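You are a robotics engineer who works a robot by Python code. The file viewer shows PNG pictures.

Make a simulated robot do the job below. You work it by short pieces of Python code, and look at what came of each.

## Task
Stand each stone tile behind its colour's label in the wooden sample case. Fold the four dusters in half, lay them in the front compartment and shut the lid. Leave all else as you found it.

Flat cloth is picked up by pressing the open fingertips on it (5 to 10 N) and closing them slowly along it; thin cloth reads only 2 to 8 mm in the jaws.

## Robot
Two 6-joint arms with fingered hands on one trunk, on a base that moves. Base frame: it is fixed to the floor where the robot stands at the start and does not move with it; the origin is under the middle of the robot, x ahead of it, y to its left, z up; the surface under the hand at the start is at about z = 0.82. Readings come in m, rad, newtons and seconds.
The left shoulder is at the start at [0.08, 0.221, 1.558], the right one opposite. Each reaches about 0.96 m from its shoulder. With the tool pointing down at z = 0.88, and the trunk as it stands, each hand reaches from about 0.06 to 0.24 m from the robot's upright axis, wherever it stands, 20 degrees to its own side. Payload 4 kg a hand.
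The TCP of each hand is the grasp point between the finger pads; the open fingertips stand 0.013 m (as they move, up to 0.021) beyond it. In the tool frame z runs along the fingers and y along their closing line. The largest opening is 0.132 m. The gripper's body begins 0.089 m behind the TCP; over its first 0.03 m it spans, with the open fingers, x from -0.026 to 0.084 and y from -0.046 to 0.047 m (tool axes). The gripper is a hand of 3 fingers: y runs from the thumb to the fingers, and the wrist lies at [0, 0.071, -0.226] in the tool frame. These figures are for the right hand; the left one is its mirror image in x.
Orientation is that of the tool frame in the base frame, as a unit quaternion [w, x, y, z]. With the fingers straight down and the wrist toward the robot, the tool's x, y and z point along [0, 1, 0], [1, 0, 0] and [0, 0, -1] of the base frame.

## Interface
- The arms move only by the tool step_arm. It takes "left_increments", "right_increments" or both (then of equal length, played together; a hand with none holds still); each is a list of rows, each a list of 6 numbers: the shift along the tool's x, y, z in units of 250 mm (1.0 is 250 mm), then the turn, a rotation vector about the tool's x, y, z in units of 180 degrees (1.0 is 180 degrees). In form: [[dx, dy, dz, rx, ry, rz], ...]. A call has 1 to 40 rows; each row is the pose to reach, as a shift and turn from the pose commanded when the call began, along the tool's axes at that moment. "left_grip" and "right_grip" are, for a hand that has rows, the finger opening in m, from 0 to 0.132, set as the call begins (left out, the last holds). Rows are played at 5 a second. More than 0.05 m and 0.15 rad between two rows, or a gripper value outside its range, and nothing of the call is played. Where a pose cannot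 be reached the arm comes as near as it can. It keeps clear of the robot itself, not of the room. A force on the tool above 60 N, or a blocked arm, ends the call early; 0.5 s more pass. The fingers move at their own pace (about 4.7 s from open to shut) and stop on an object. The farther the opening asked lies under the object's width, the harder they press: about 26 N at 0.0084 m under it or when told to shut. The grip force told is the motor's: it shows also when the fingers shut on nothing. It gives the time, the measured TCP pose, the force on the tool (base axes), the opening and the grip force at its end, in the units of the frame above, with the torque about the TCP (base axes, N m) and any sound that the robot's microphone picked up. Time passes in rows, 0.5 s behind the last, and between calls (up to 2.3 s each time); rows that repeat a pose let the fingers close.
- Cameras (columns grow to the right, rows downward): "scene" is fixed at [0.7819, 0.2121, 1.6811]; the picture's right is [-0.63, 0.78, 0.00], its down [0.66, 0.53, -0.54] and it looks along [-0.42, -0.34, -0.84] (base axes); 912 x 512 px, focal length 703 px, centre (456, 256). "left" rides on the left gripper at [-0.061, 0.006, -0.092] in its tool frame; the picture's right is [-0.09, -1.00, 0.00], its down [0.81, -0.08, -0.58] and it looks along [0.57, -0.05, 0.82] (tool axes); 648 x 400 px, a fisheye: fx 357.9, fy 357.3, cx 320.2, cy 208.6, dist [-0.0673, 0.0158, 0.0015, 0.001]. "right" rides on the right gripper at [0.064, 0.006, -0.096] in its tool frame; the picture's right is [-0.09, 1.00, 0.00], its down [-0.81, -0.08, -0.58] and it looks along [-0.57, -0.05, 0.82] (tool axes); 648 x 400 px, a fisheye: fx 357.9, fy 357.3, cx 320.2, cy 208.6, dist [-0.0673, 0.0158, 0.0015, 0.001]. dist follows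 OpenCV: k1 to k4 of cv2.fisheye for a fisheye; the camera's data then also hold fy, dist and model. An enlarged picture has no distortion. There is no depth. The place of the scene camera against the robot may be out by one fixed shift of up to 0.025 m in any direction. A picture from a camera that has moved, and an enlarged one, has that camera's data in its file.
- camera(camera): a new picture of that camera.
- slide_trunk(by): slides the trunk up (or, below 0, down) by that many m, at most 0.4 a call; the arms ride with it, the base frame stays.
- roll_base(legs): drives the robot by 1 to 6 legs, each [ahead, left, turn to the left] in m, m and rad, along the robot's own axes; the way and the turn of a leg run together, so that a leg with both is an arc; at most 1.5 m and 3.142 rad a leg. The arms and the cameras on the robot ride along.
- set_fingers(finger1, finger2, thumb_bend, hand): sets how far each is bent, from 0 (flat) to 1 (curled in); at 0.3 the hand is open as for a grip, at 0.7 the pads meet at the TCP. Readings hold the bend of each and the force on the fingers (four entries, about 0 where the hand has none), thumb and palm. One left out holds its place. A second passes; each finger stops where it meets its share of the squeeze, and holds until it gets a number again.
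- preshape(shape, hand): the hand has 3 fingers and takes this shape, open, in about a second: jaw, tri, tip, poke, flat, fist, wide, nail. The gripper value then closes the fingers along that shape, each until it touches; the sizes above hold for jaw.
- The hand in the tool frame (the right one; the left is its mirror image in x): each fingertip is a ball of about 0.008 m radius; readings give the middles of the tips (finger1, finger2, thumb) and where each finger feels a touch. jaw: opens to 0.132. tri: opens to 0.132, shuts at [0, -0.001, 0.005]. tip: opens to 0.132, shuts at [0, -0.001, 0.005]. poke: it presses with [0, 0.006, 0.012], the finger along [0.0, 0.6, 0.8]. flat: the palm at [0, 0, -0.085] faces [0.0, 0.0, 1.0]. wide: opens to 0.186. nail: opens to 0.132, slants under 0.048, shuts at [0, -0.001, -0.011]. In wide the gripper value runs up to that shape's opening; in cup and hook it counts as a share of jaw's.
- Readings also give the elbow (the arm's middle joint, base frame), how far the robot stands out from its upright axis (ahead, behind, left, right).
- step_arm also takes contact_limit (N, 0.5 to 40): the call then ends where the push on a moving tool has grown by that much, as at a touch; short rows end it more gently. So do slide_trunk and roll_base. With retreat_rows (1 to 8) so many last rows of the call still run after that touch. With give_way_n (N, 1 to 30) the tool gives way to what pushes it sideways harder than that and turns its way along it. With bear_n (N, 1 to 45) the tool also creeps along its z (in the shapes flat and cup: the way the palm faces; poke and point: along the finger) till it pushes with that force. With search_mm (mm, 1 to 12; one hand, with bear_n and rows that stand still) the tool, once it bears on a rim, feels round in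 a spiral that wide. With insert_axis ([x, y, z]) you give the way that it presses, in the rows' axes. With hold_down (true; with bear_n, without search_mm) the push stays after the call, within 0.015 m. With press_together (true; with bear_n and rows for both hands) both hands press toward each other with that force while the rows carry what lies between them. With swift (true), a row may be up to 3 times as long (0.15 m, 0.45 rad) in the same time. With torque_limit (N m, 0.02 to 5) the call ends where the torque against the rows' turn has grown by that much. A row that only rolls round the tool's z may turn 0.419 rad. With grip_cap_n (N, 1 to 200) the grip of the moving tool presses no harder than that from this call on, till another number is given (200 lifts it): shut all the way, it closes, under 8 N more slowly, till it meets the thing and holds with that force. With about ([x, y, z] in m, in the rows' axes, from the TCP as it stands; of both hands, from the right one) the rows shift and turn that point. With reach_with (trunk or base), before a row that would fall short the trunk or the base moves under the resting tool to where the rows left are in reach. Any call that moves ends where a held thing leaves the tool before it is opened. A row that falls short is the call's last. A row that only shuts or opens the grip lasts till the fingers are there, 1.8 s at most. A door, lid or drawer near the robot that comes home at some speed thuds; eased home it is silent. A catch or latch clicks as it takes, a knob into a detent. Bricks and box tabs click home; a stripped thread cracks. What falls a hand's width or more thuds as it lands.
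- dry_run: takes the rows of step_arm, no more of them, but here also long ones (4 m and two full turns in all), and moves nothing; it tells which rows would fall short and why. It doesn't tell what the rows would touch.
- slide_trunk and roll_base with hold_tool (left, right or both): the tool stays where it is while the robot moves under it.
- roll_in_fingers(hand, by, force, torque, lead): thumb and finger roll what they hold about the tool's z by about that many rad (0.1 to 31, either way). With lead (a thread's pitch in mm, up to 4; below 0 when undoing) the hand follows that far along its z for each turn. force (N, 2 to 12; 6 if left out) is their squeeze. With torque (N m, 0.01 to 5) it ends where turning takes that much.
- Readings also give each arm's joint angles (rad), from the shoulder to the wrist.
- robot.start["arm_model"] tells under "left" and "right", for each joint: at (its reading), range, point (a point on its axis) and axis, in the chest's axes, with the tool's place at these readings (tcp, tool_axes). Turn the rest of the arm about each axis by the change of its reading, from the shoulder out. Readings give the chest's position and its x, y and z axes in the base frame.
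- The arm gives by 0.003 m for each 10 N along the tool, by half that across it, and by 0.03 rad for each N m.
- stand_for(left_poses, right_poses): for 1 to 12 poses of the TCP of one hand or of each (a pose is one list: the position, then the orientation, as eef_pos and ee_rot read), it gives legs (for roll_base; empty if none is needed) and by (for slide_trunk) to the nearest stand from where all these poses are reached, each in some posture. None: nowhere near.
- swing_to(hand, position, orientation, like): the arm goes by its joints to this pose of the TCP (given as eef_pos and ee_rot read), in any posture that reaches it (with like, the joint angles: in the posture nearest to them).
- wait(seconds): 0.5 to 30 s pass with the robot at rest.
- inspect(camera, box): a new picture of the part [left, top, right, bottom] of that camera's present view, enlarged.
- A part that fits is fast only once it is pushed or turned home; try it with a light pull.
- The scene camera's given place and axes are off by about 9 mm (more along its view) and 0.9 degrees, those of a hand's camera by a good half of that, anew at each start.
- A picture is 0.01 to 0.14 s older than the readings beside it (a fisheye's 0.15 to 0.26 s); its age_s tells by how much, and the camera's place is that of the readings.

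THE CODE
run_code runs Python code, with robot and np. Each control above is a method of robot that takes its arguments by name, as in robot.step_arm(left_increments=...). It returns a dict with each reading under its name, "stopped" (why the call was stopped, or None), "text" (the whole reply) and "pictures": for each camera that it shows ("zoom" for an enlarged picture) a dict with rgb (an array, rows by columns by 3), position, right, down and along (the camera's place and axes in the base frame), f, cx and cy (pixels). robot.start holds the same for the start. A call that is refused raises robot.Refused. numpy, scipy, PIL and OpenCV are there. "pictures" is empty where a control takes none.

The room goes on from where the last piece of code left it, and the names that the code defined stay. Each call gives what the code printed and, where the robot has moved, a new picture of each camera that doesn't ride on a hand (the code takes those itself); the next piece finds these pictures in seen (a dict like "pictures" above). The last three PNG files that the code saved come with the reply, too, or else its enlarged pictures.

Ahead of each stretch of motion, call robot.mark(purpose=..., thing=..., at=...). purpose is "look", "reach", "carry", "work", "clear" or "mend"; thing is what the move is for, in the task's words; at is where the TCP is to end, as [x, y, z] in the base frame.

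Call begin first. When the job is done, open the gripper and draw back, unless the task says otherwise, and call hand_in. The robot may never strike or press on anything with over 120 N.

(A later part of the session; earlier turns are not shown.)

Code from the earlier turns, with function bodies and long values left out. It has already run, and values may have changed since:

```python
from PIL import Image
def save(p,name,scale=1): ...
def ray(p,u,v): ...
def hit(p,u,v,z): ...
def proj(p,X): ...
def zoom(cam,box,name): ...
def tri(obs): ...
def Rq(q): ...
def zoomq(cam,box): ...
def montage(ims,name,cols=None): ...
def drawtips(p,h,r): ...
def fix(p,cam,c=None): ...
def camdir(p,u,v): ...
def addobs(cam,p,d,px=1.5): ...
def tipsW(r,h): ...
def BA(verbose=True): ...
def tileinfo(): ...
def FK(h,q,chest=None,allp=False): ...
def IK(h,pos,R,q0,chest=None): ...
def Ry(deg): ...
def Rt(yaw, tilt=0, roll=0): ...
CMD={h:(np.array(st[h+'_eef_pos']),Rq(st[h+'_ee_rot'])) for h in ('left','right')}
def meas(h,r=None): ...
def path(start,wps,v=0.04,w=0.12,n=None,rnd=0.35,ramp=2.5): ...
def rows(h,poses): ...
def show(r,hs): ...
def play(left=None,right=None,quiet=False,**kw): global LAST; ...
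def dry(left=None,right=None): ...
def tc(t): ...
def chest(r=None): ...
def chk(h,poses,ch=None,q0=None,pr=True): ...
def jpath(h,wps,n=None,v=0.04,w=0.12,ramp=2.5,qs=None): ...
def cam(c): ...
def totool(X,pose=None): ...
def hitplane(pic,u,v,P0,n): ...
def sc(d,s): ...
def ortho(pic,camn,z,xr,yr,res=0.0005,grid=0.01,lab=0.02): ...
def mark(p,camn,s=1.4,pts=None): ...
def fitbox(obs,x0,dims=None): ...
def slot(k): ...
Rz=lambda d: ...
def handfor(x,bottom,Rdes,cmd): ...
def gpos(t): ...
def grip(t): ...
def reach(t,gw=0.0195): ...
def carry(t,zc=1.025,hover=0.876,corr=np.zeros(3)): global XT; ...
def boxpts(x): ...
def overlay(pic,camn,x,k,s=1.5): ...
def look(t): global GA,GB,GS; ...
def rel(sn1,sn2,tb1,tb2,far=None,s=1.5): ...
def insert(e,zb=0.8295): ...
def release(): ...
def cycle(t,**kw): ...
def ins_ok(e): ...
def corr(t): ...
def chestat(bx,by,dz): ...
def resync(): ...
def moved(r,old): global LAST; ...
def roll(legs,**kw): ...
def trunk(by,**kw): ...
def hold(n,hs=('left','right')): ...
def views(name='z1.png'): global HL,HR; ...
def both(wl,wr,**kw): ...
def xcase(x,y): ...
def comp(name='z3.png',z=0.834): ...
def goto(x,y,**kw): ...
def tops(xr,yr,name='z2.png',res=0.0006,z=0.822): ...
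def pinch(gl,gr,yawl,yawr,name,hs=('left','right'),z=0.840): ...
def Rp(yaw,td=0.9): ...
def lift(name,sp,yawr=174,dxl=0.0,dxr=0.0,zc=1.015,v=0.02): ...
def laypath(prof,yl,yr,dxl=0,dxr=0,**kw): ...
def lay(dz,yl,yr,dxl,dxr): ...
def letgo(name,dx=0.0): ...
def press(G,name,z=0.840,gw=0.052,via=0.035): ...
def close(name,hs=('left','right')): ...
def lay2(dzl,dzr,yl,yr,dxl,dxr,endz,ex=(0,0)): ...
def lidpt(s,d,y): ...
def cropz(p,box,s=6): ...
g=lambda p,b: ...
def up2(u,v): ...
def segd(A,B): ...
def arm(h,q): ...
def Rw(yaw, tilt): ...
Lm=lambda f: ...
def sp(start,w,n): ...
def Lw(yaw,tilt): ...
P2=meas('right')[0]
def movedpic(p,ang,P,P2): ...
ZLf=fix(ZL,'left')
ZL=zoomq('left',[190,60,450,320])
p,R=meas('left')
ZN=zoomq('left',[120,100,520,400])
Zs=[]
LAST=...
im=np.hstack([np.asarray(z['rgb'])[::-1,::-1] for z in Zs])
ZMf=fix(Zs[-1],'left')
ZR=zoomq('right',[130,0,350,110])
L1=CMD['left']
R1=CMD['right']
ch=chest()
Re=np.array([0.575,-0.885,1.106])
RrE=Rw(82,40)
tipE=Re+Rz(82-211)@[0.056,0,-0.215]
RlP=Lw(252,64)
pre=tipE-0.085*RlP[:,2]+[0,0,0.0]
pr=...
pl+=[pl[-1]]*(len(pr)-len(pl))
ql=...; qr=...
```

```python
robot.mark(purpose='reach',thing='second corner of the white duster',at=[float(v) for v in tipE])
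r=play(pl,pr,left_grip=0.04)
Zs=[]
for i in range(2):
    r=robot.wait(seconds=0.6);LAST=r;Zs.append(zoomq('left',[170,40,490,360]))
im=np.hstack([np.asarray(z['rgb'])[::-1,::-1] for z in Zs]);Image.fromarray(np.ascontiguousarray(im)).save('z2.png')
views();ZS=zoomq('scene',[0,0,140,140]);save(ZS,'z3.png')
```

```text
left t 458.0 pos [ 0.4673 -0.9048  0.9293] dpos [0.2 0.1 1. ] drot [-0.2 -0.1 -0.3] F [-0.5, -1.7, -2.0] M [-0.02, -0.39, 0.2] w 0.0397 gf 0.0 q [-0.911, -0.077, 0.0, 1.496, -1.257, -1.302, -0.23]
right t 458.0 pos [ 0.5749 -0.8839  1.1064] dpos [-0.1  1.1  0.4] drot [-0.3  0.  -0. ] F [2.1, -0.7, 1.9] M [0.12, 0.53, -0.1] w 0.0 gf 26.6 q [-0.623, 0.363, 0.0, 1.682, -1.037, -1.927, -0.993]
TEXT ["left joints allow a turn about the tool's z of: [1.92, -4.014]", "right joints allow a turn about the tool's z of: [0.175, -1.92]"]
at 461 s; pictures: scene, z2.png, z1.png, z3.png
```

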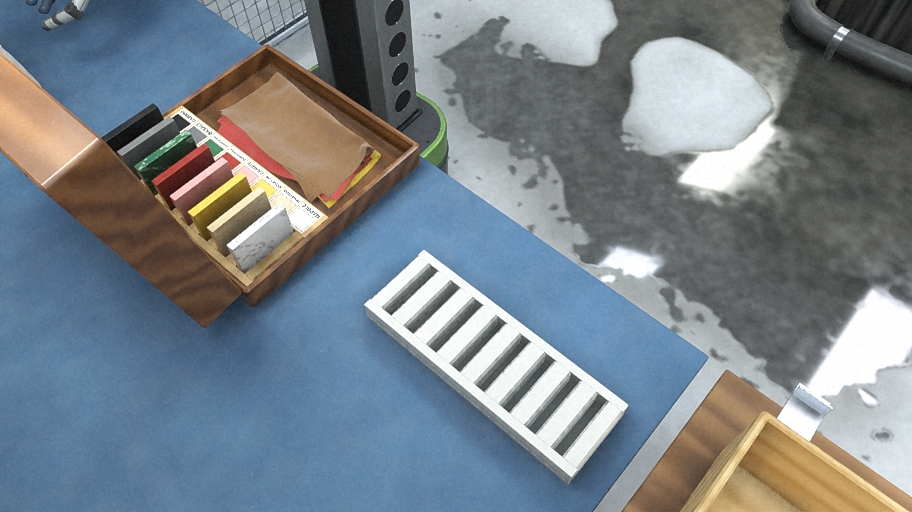

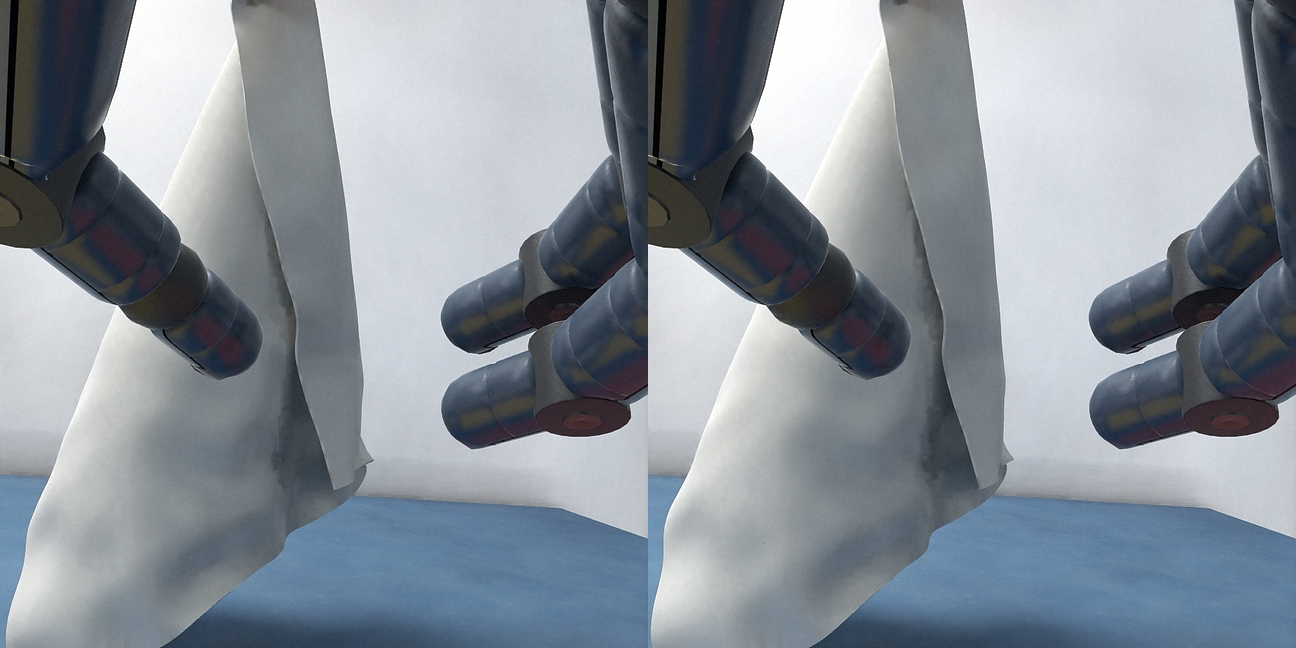

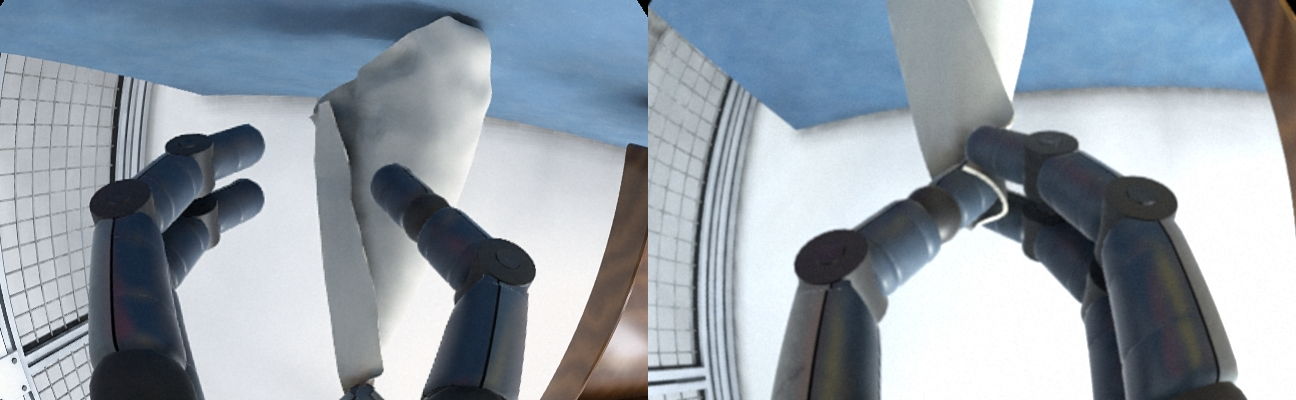

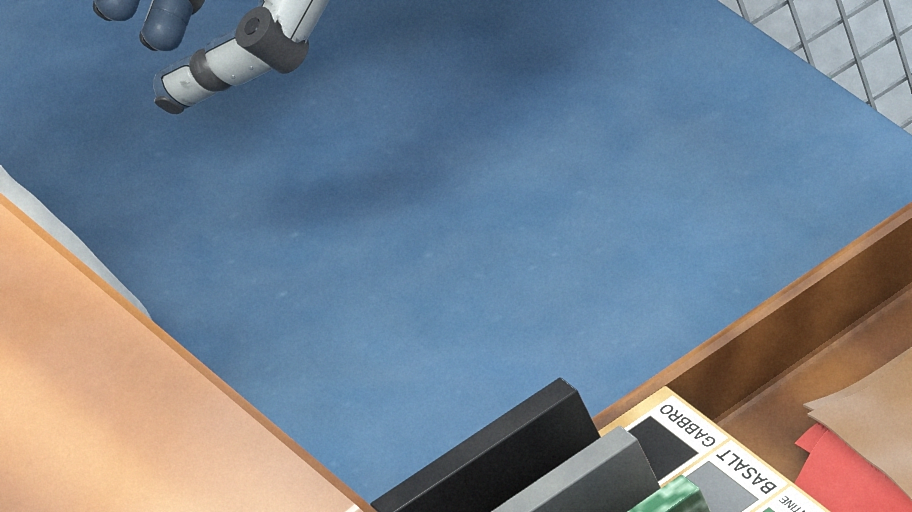

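```python
ZAf=fix(Zs[-1],'left');P2=meas('right')[0]
o,dv=ray(ZAf,647-329,647-488)
for s in (0.16,0.18,0.20,0.22): X=o+dv*s;print(X.round(3),np.linalg.norm(X-P2).round(3))
L1=CMD['left'];RlP=Lw(256,62)
pl=path(L1,[(np.array([0.495,-0.915,0.902]),RlP)],v=0.012)
d=dry(pl);assert 'every row is in reach' in d['text']
r=play(pl,left_grip=0.03)
ZB=zoomq('left',[200,60,440,300]);Image.fromarray(np.ascontiguousarray(np.asarray(ZB['rgb'])[::-1,::-1])).resize((972,972),Image.LANCZOS).save('z1.png')
```

```text
[ 0.497 -0.911  0.894] 0.228
[ 0.516 -0.916  0.891] 0.226
[ 0.535 -0.921  0.888] 0.225
[ 0.554 -0.926  0.885] 0.227
every row is in reach
left fingertips at the last pose, as now bent (base frame): [[0.487, -0.943, 0.89], [0.498, -0.945, 0.911], [0.505, -0.888, 0.901]]
left t 462.3 pos [ 0.494  -0.9149  0.9025] dpos [-1.   0.1  0.5] drot [ 0.1 -0.  -0.3] F [0.0, -1.7, -2.0] M [0.01, -0.37, 0.21] w 0.03 gf 0.1 q [-0.888, 0.049, 0.0, 1.3, -1.243, -1.33, -0.18]
TEXT ["left joints allow a turn about the tool's z of: [1.92, -3.491]"]
at 462 s; pictures: scene, z1.png
```

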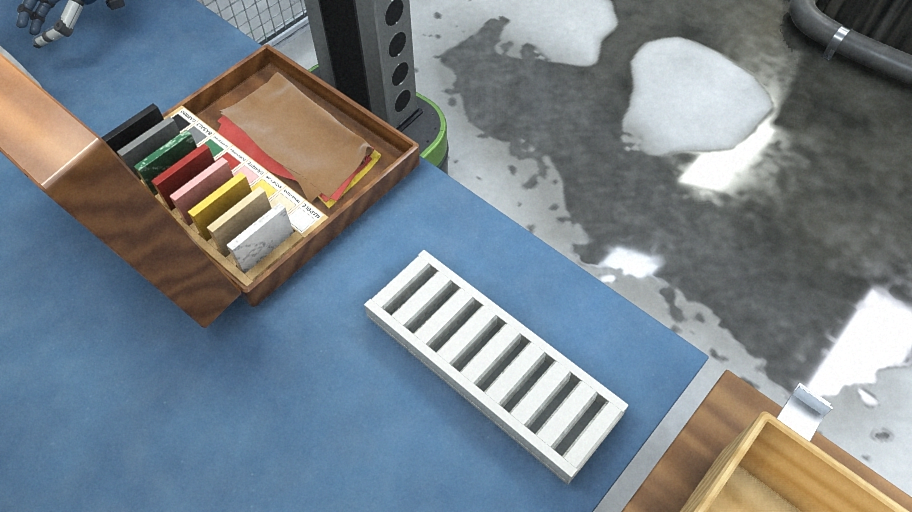

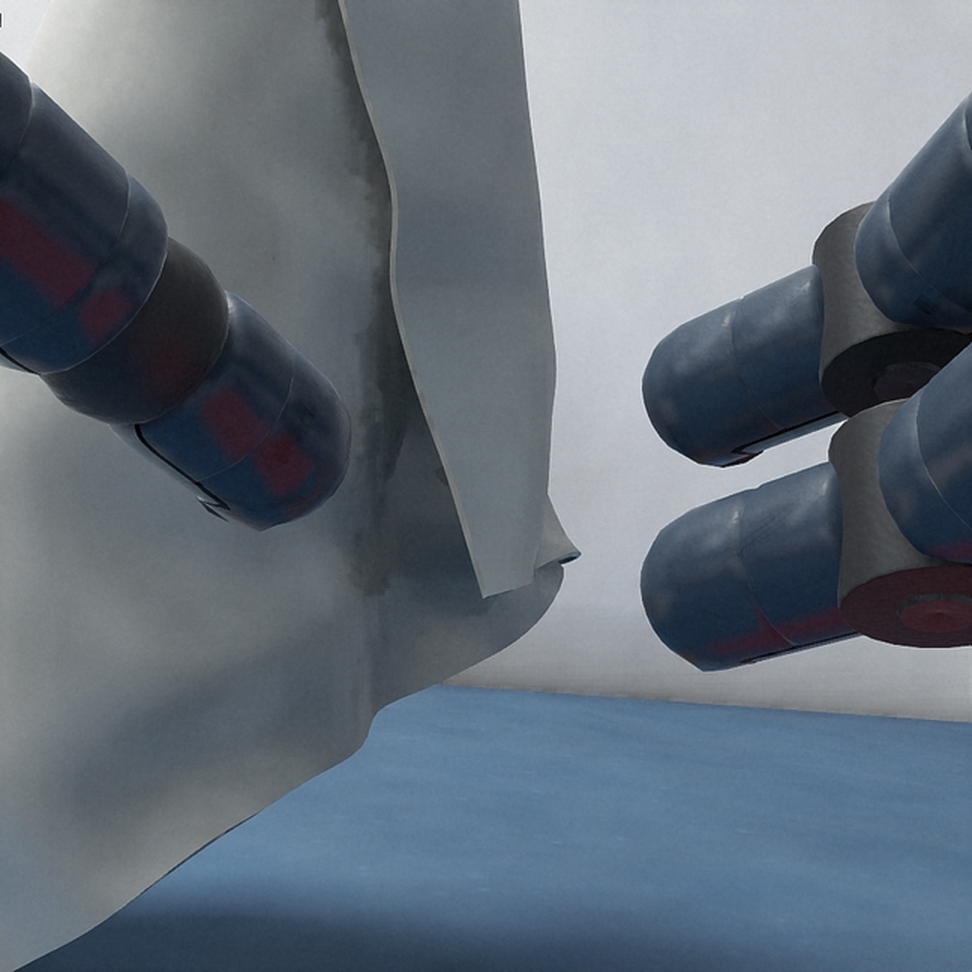

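```python
ZBf=fix(ZB,'left');p,R=meas('left');T={}
for nm,a_,b_ in (('tip',(329,488),(483,598)),('bot2',(351,483),(531,583)),('pt',(366,460),(581,555)),('wig',(283,540),(374,715)),('wig2',(280,552),(364,745)),('edge',(295,350),(392,285))):
    X,res=tri([(ZAf,647-a_[0],647-a_[1]),(ZBf,*up2(*b_))]);T[nm]=X;print(nm,X.round(4),res,'tool',((X-p)@R).round(3))
```

```text
tip [ 0.5802 -0.9334  0.8811] [0.5, 0.5] tool [ 0.022 -0.003  0.088]
bot2 [ 0.5702 -0.9392  0.8848] [0.3, 0.3] tool [0.022 0.005 0.079]
pt [ 0.6228 -0.9617  0.8881] [0.6, 0.6] tool [0.051 0.014 0.127]
wig [ 0.5795 -0.917   0.8612] [0.5, 0.5] tool [ 0.003 -0.019  0.093]
wig2 [ 0.5798 -0.9161  0.8565] [0.2, 0.2] tool [-0.001 -0.02   0.095]
edge [ 0.5914 -0.9154  0.9342] [0.4, 0.4] tool [ 0.072 -0.024  0.069]
at 462 s; pictures: none, as the robot has not moved
```

```python
L1=CMD['left'];RlP=Lw(252,64)
pl=path(L1,[(np.array([0.543,-0.930,0.897]),RlP)],v=0.012)
d=dry(pl);assert 'every row is in reach' in d['text']
r=play(pl,left_grip=0.022)
ZC=zoomq('left',[220,60,420,260]);Image.fromarray(np.ascontiguousarray(np.asarray(ZC['rgb'])[::-1,::-1])).resize((972,972),Image.LANCZOS).save('z1.png')
print(tipsW(r,'left').round(3))
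```

```text
every row is in reach
left fingertips at the last pose, as now bent (base frame): [[0.535, -0.952, 0.885], [0.545, -0.956, 0.907], [0.554, -0.909, 0.896]]
left t 464.3 pos [ 0.5427 -0.9302  0.8982] dpos [-0.3 -0.2  1.2] drot [-0.4  0.1  0.1] F [-0.7, -1.9, -2.0] M [0.02, -0.41, 0.23] w 0.0219 gf 0.0 q [-0.805, 0.148, 0.0, 1.145, -1.307, -1.173, -0.133]
TEXT ["left joints allow a turn about the tool's z of: [1.745, -4.014]"]
[[ 0.536 -0.948  0.885]
 [ 0.546 -0.951  0.907]
 [ 0.552 -0.913  0.897]]
at 464 s; pictures: scene, z1.png
```

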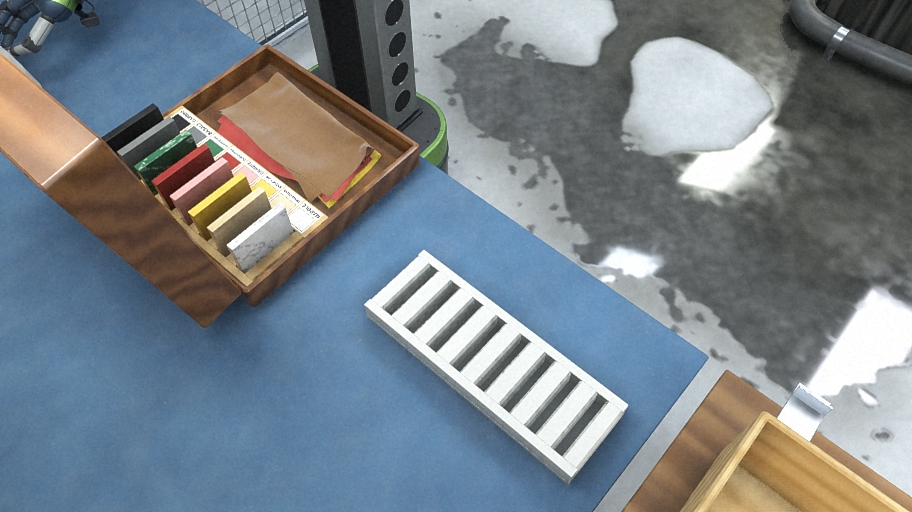

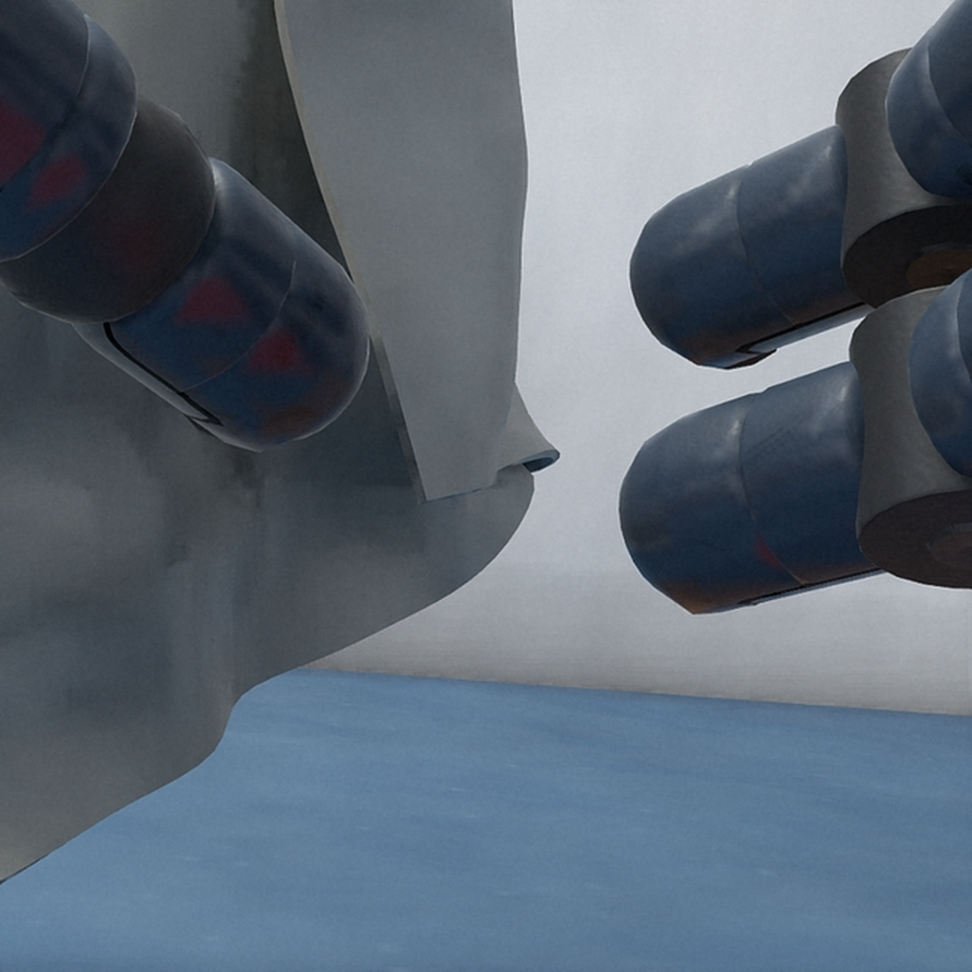

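```python
ZCf=fix(ZC,'left');p,R=meas('left')
for nm,a_,b_,c_ in (('tip',(329,488),(483,598),(424,502)),('pt',(366,460),(581,555),(560,455)),('wig',(283,540),(374,715),(236,698))):
    X,res=tri([(ZAf,647-a_[0],647-a_[1]),(ZBf,*up2(*b_)),(ZCf,*up2(*c_))]);T[nm]=X;print(nm,X.round(4),res,'tool',((X-p)@R).round(3))
    print('   BC',tri([(ZBf,*up2(*b_)),(ZCf,*up2(*c_))]))
# free edge: planes from view B, rays from view C
def edge3(P,a,b,Q,uvs):
    o=np.array(P['position']);n=np.cross(ray(P,*a)[1],ray(P,*b)[1]);return [hitplane(Q,*uv,o,n).round(3) for uv in uvs]
print(edge3(ZBf,up2(483,598),up2(420,400),ZCf,[up2(424,502),up2(385,380),up2(345,255)]))
print(edge3(ZAf,(647-329,647-488),(647-300,647-385),ZCf,[up2(424,502),up2(385,380),up2(345,255)]))
```

```text
tip [ 0.5629 -0.9299  0.8835] [1.3, 1.0, 1.4] tool [-0.005 -0.007  0.024]
   BC (array([ 0.52726622, -0.92272623,  0.88511112]), [0.2, 0.2])
pt [ 0.6015 -0.9555  0.89  ] [1.2, 1.1, 1.0] tool [0.021 0.006 0.061]
   BC (array([ 0.57942125, -0.94948342,  0.89003803]), [0.5, 0.5])
wig [ 0.5715 -0.916   0.8634] [1.1, 0.7, 1.3] tool [-0.021 -0.023  0.036]
   BC (array([ 0.46066157, -0.90229895,  0.88107274]), [0.3, 0.3])
[array([ 0.533, -0.924,  0.885]), array([ 0.537, -0.921,  0.894]), array([ 0.542, -0.918,  0.904])]
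[array([ 0.459, -0.907,  0.887]), array([ 0.464, -0.906,  0.89 ]), array([ 0.472, -0.906,  0.894])]
at 464 s; pictures: none, as the robot has not moved
```

```python
ZC2=zoomq('left',[220,60,420,260])
im=np.stack([np.asarray(z['rgb'])[::-1,::-1].mean(2) for z in (ZC,ZC2,ZC2)],2).astype(np.uint8)
Image.fromarray(np.ascontiguousarray(np.asarray(ZC2['rgb'])[::-1,::-1])).resize((972,972),Image.LANCZOS).save('z1.png')
ZS=zoomq('scene',[0,10,60,70]);save(ZS,'z2.png')
print(ZC['position'],ZC2['position'],ZC['age_s'],ZC2['age_s'],ZB['age_s'])
```

```text
[ 0.437  -0.9029  0.8839] [ 0.437  -0.9029  0.8839] 0.257 0.257 0.229
at 464 s; pictures: z1.png, z2.png
```

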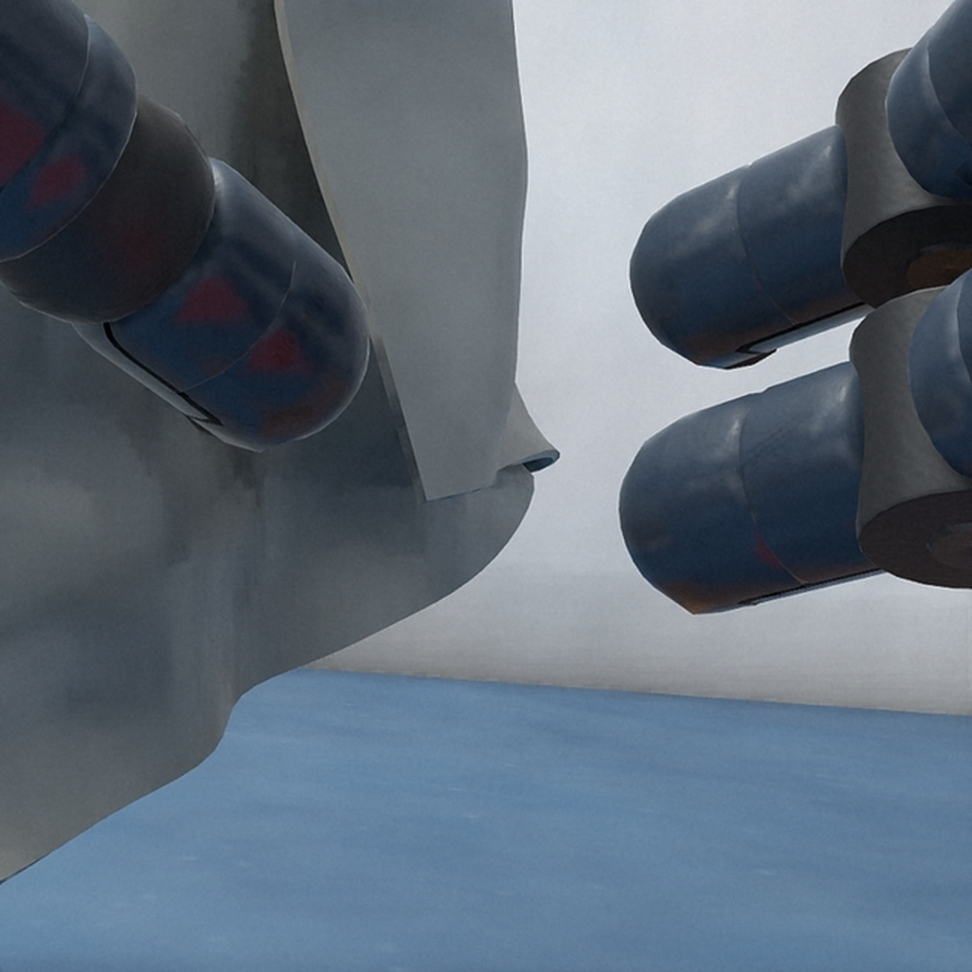

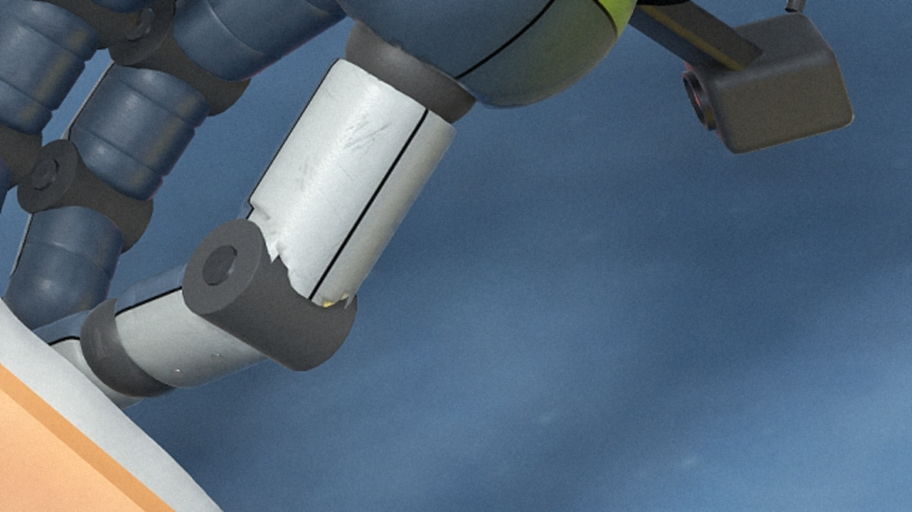

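```python
r=robot.wait(seconds=0.5);LAST=r
ZC2=zoomq('left',[220,60,420,260]);print(ZC2['position'])
Image.fromarray(np.ascontiguousarray(np.asarray(ZC2['rgb'])[::-1,::-1])).resize((972,972),Image.LANCZOS).save('z1.png')
```

```text
[ 0.4371 -0.903   0.884 ]
at 465 s; pictures: scene, z1.png
```

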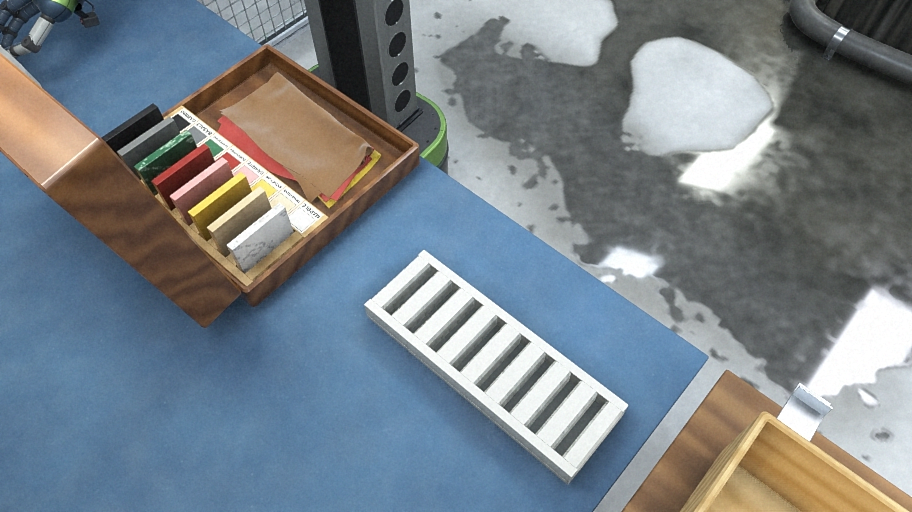

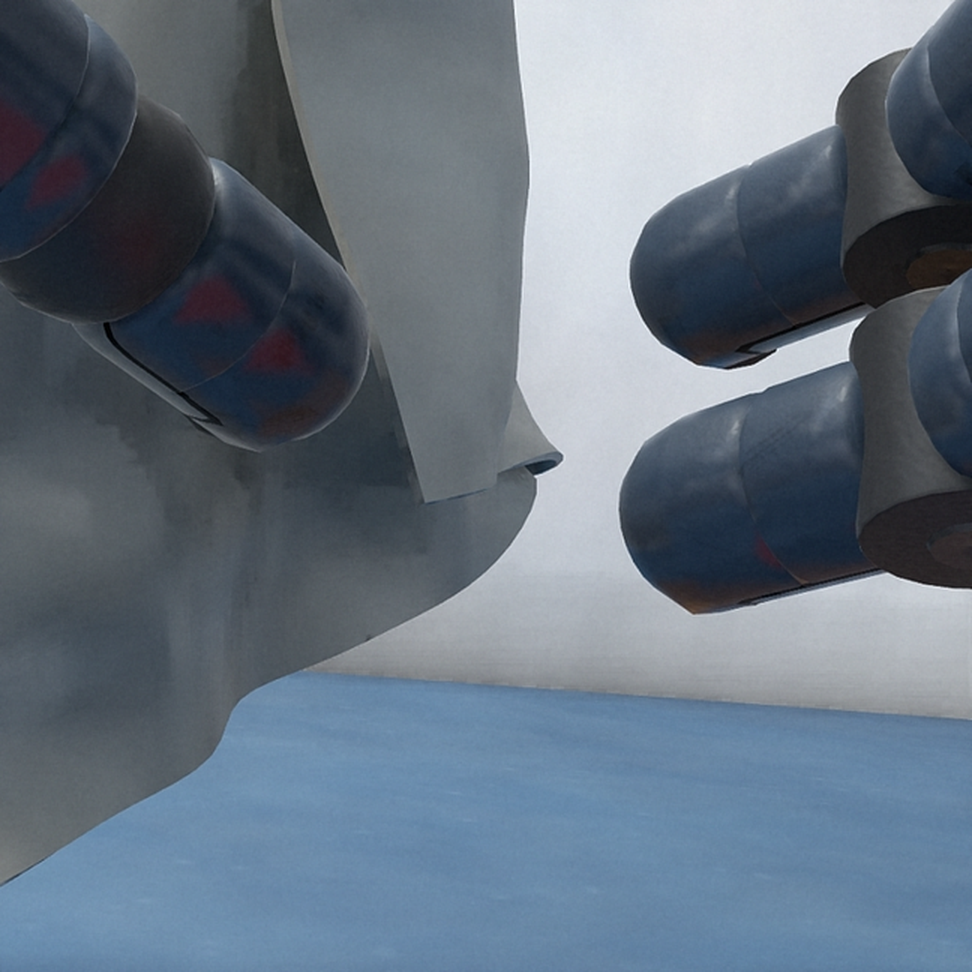

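```python
ZCf=fix(ZC2,'left')
for nm,a_,c_ in (('tip',(329,488),(424,503)),('pt',(366,460),(563,459)),('wig',(283,540),(236,702))):
    print(nm,tri([(ZAf,647-a_[0],647-a_[1]),(ZCf,*up2(*c_))]))
L1=CMD['left'];p,R=L1
e=p+R@np.array([0.004,-0.006,0.028]);print(e)
pl=path(L1,[(p+R@np.array([0.001,-0.006,0.008]),R),(e,R)],n=5)+[(e,R)]
d=dry(pl);assert 'every row is in reach' in d['text']
r=play(pl,left_grip=0.026)
views();ZD=zoomq('left',[220,60,420,260]);Image.fromarray(np.ascontiguousarray(np.asarray(ZD['rgb'])[::-1,::-1])).resize((972,972),Image.LANCZOS).save('z2.png')
print(tipsW(r,'left').round(3))
```

```text
tip (array([ 0.55954097, -0.92888483,  0.88432188]), [1.3, 1.3])
pt (array([ 0.59908326, -0.95466604,  0.89042485]), [1.1, 1.1])
wig (array([ 0.56960946, -0.91557879,  0.86395049]), [1.1, 1.1])
[ 0.57045628 -0.93261231  0.88832078]
every row is in reach
left fingertips at the last pose, as now bent (base frame): [[0.564, -0.951, 0.876], [0.574, -0.954, 0.898], [0.58, -0.915, 0.888]]
left t 466.1 pos [ 0.5704 -0.9331  0.8891] dpos [-0.1 -0.5  0.8] drot [-0.4  0.1  0.1] F [-0.5, -2.4, -1.8] M [0.03, -0.38, 0.31] w 0.0254 gf 0.0 q [-0.764, 0.229, 0.0, 1.007, -1.34, -1.119, -0.08]
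TEXT ["left joints allow a turn about the tool's z of: [1.571, -4.014]"]
[[ 0.563 -0.953  0.876]
 [ 0.574 -0.956  0.898]
 [ 0.581 -0.913  0.888]]
at 467 s; pictures: scene, z1.png, z2.png
```

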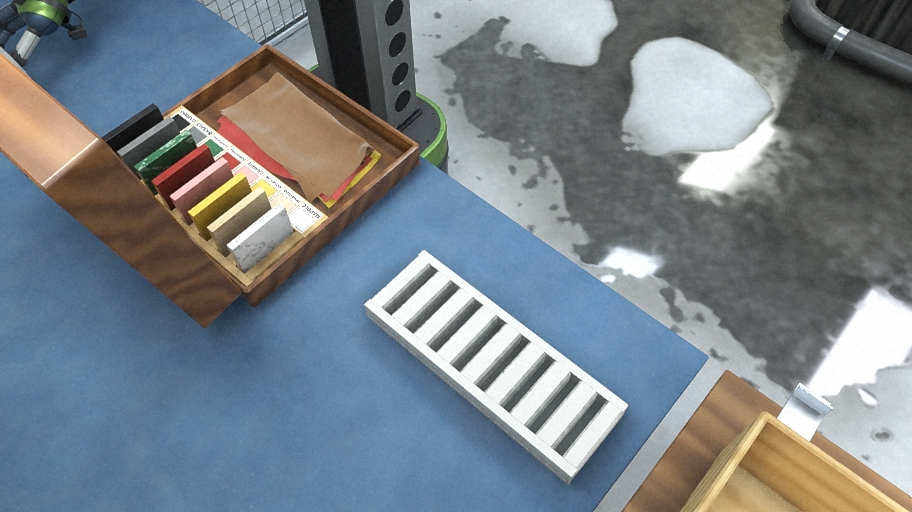

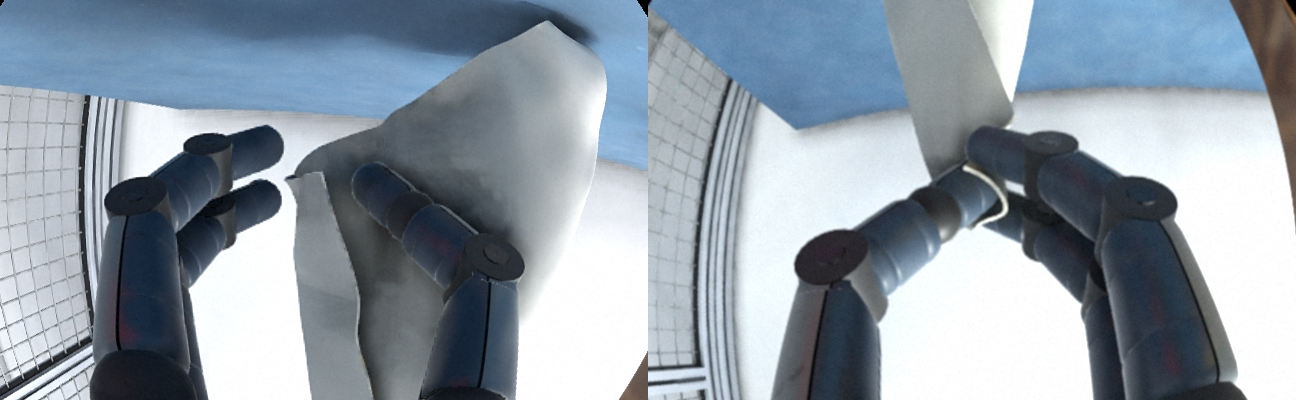

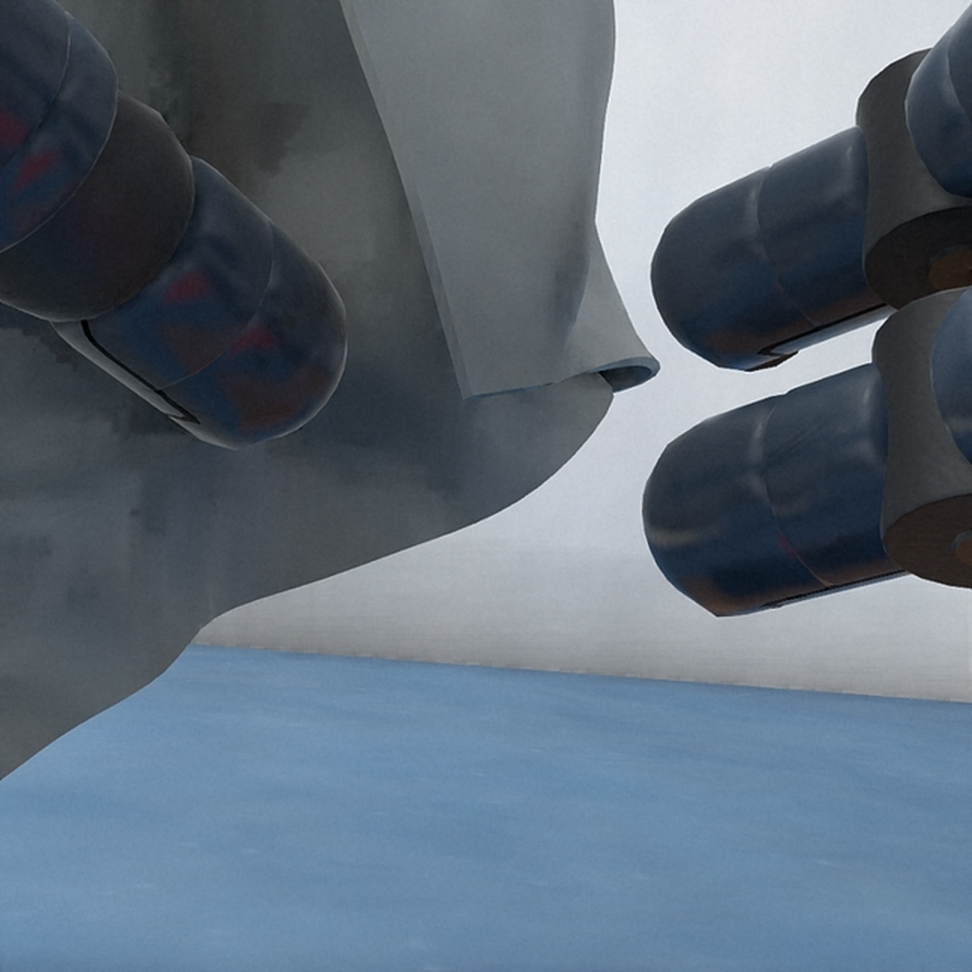

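```python
ZDf=fix(ZD,'left');p,R=meas('left')
for nm,a_,c_,d_ in (('tip',(329,488),(424,503),(465,398)),('pt',(366,460),(563,459),(659,367)),('wig',(283,540),(236,702),(205,623))):
    X,res=tri([(ZCf,*up2(*c_)),(ZDf,*up2(*d_))]);X2,res2=tri([(ZAf,647-a_[0],647-a_[1]),(ZDf,*up2(*d_))]);print(nm,X.round(4),res,((X-p)@R).round(3),'|',X2.round(4),res2,((X2-p)@R).round(3))
```

```text
tip [ 0.5766 -0.9336  0.8844] [0.5, 0.5] [-0.002 -0.001  0.007] | [ 0.5618 -0.9288  0.8837] [0.5, 0.5] [-0.009 -0.002 -0.006]
pt [ 0.5718 -0.9478  0.8893] [1.0, 1.0] [0.003 0.014 0.005] | [ 0.5887 -0.9526  0.8908] [2.5, 2.5] [0.012 0.013 0.02 ]
wig [ 0.5277 -0.9098  0.8703] [1.6, 1.6] [-0.038 -0.009 -0.035] | [ 0.5538 -0.9113  0.8669] [0.3, 0.3] [-0.03  -0.016 -0.011]
at 467 s; pictures: none, as the robot has not moved
```

```python
L1=CMD['left'];p,R=L1
e=p+R@np.array([0.014,0.001,0.009]);print(e)
pl=path(L1,[(e,R)],n=3)+[(e,R)]*6
r=play(pl,left_grip=0.0)
print(r['left_fingertips'])
views();ZD=zoomq('left',[220,60,420,260]);Image.fromarray(np.ascontiguousarray(np.asarray(ZD['rgb'])[::-1,::-1])).resize((972,972),Image.LANCZOS).save('z2.png')
```

```text
[ 0.58367731 -0.93795955  0.89695856]
left t 469.2 pos [ 0.5835 -0.9388  0.8981] dpos [-0.2 -0.8  1.1] drot [-0.4  0.1  0.1] F [-0.5, -2.0, -2.0] M [0.02, -0.45, 0.27] w 0.0 gf 26.1 q [-0.752, 0.26, 0.0, 0.991, -1.333, -1.114, -0.101]
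TEXT ["left joints allow a turn about the tool's z of: [1.571, -4.014]"]
[[-0.0124, 0.0035, 0.005], [0.0116, 0.0029, 0.0063], [0.0006, -0.0058, 0.0041]]
at 470 s; pictures: scene, z1.png, z2.png
```

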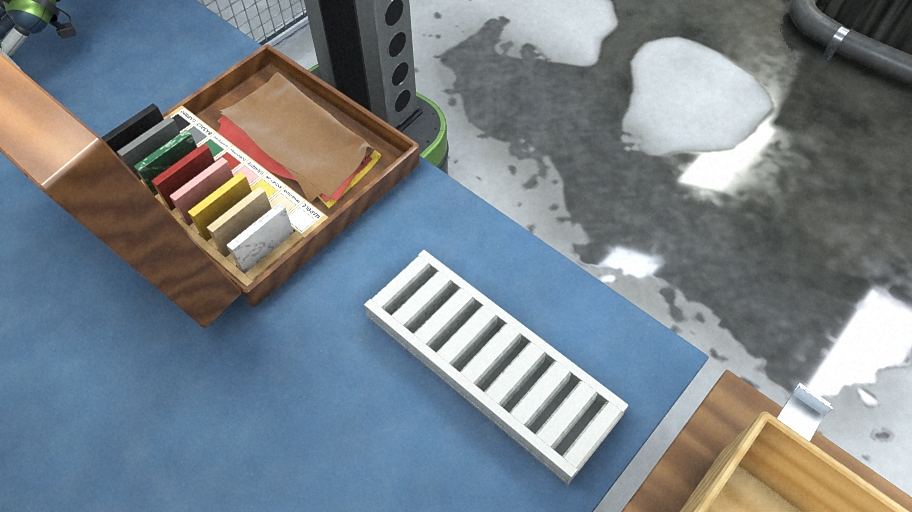

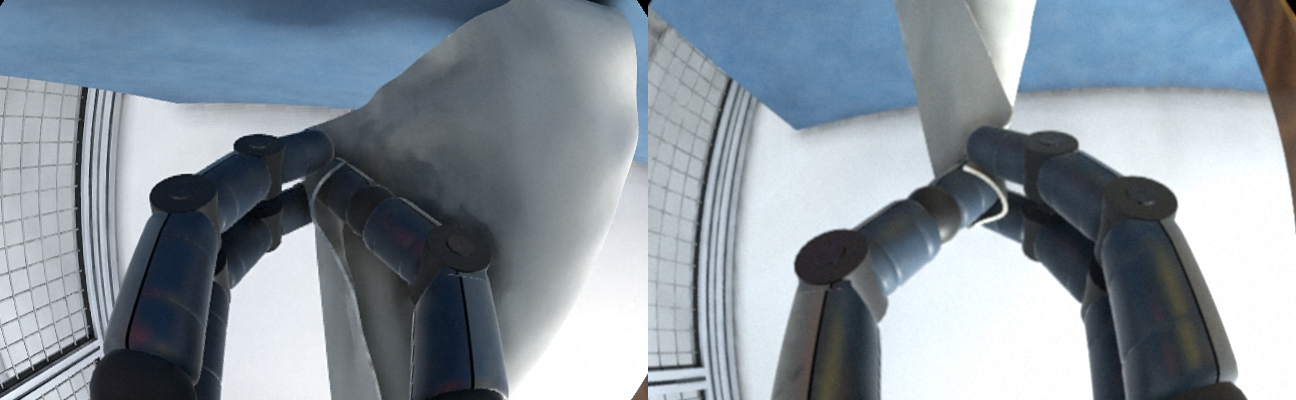

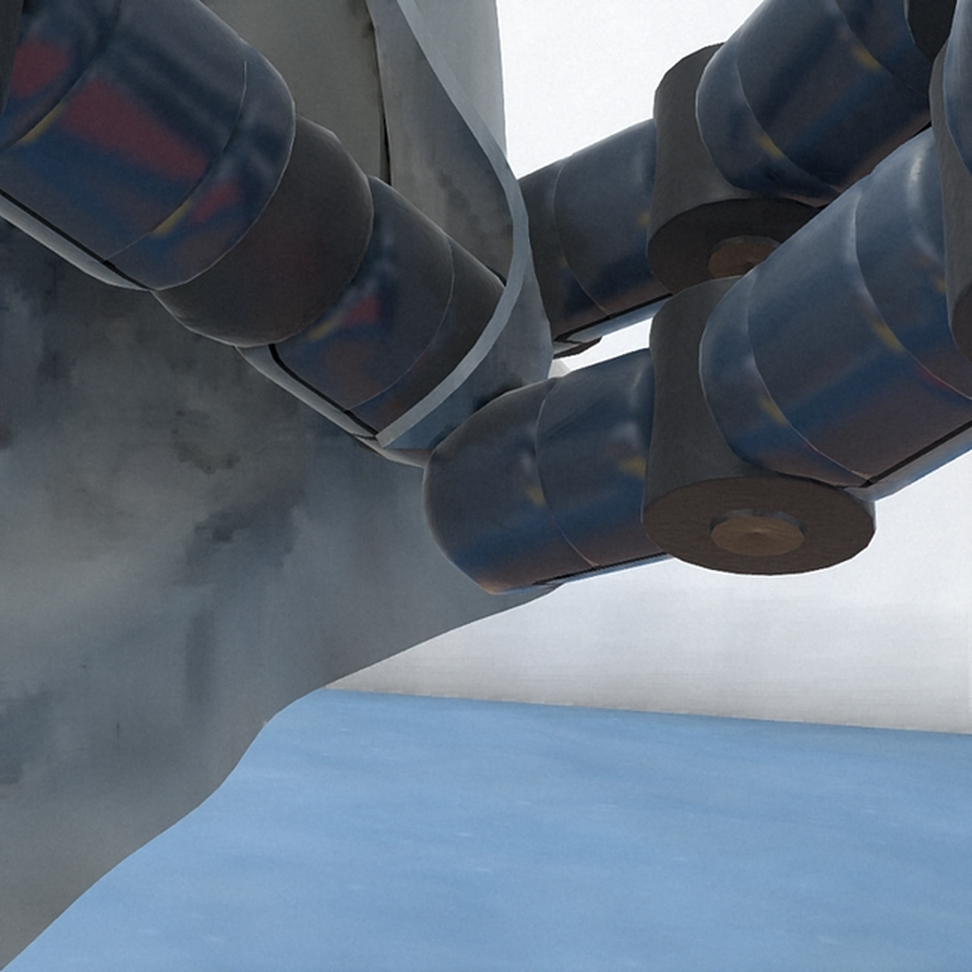

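```python
L1=CMD['left'];R1=CMD['right'];ch=chest()
Re=np.array([0.53,-0.975,1.125]);Rm=lambda f:R1[0]+(Re-R1[0])*f
wr=[(Rm(0.33)+[0,0,0.012],Rw(86,39)),(Rm(0.66)+[0,0,0.008],Rw(93,36)),(Re,Rw(100,33))]
wl=[(Rm(0.33)+[-0.055,-0.005,-0.185],Lw(238,60)),(Rm(0.66)+[-0.045,0.13,-0.135],Lw(212,46)),(Re+[0,0.208,0.0],Lw(188,25))]
n=20;pl=sp(L1,wl,n);pr=sp(R1,wr,n)
ql=np.array(LAST['left_joint angles']);qr=np.array(LAST['right_joint angles'])
for (a,Ra),(b,Rb) in list(zip(pl,pr)):
    ql,e1=IK('left',a,Ra,ql,ch);qr,e2=IK('right',b,Rb,qr,ch)
    print(round(np.linalg.norm(a-b),3),ql.round(2),qr[5].round(2),round(e1+e2,3),round(segd(arm('left',ql),arm('right',qr)),3))
d=dry(pl,pr)
```

```text
0.215 [-0.75  0.26  0.    0.99 -1.34 -1.1  -0.11] -1.92 0.0 0.155
0.214 [-0.76  0.22  0.    1.05 -1.32 -1.09 -0.15] -1.92 0.0 0.16
0.212 [-0.77  0.16  0.    1.16 -1.3  -1.08 -0.22] -1.91 0.0 0.165
0.211 [-0.77  0.11  0.    1.25 -1.27 -1.06 -0.29] -1.91 0.0 0.169
0.209 [-0.77  0.06  0.    1.33 -1.24 -1.03 -0.35] -1.91 0.0 0.172
0.207 [-0.76  0.    0.    1.42 -1.21 -1.   -0.42] -1.9 0.0 0.175
0.205 [-0.74 -0.05  0.    1.5  -1.17 -0.95 -0.49] -1.9 0.0 0.178
0.202 [-0.68 -0.1   0.    1.59 -1.09 -0.86 -0.65] -1.89 0.0 0.184
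0.2 [-0.6  -0.14  0.    1.67 -0.96 -0.77 -0.86] -1.88 0.0 0.191
0.198 [-0.51 -0.17  0.    1.74 -0.78 -0.7  -1.12] -1.87 0.0 0.202
0.198 [-0.41 -0.18  0.    1.8  -0.55 -0.66 -1.43] -1.86 0.0 0.215
0.198 [-0.31 -0.17  0.    1.85 -0.3  -0.68 -1.75] -1.84 0.0 0.227
0.198 [-0.23 -0.15  0.    1.9  -0.09 -0.75 -2.02] -1.83 0.0 0.237
0.197 [-0.18 -0.11  0.    1.94  0.01 -0.86 -2.21] -1.82 0.0 0.238
0.196 [-0.15 -0.06  0.    1.98  0.07 -0.98 -2.35] -1.81 0.0 0.235
0.195 [-0.13  0.01  0.    2.01  0.11 -1.11 -2.46] -1.8 0.0 0.234
0.197 [-0.11  0.08  0.    2.03  0.14 -1.25 -2.55] -1.79 0.0 0.235
0.202 [-0.11  0.16  0.    2.03  0.15 -1.38 -2.63] -1.78 0.0 0.24
0.206 [-0.11  0.22  0.    2.03  0.16 -1.45 -2.67] -1.77 0.0 0.244
0.208 [-0.11  0.23  0.    2.03  0.16 -1.48 -2.68] -1.77 0.0 0.245
every row is in reach
left fingertips at the last pose, as now bent (base frame): [[0.526, -0.759, 1.116], [0.529, -0.781, 1.125], [0.536, -0.768, 1.122]]
right fingertips at the last pose, as now bent (base frame): [[0.522, -0.973, 1.115], [0.542, -0.969, 1.127], [0.532, -0.976, 1.123]]
at 470 s; pictures: scene
```

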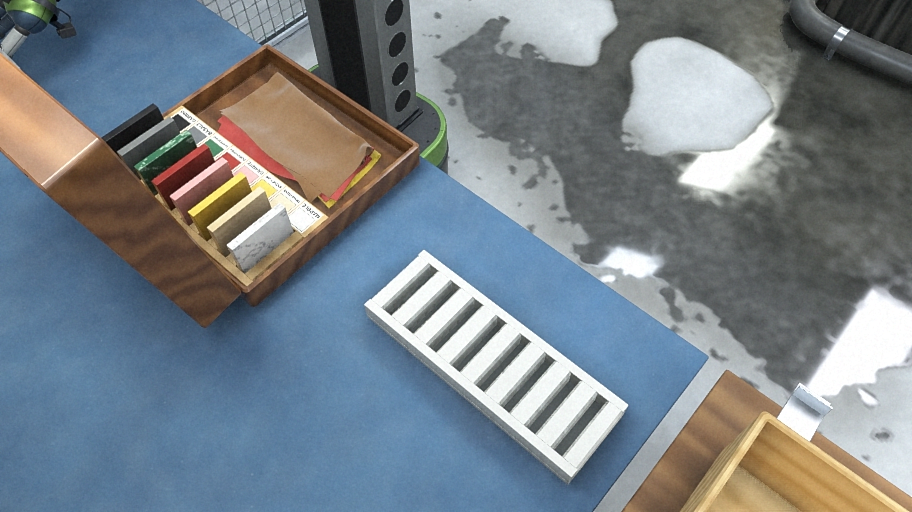

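```python
robot.mark(purpose='mend',thing='white duster, spread between two corners',at=[float(v) for v in pl[-1][0]])
r=play(pl+[pl[-1]]*3,pr+[pr[-1]]*3)
views();ZS=zoomq('scene',[0,0,140,140]);save(ZS,'z2.png')
```

```text
left t 474.9 pos [ 0.5298 -0.7668  1.1254] dpos [-0.2  0.2  0.4] drot [-0.5  0.1 -0.1] F [0.9, -4.7, -1.8] M [0.2, -0.1, 0.08] w 0.0 gf 25.5 q [-0.106, 0.227, 0.0, 2.051, 0.168, -1.487, -2.683]
right t 474.9 pos [ 0.5298 -0.9736  1.1252] dpos [-0.2  1.4  0.2] drot [-0.3 -0.3 -0. ] F [2.0, 2.5, 1.8] M [-0.07, 0.5, -0.17] w 0.0 gf 26.1 q [-0.415, 0.152, 0.0, 2.098, -0.838, -1.777, -1.499]
TEXT ["left joints allow a turn about the tool's z of: [0.175, -1.047]", "right joints allow a turn about the tool's z of: [0.349, -1.396]"]
at 476 s; pictures: scene, z1.png, z2.png
```

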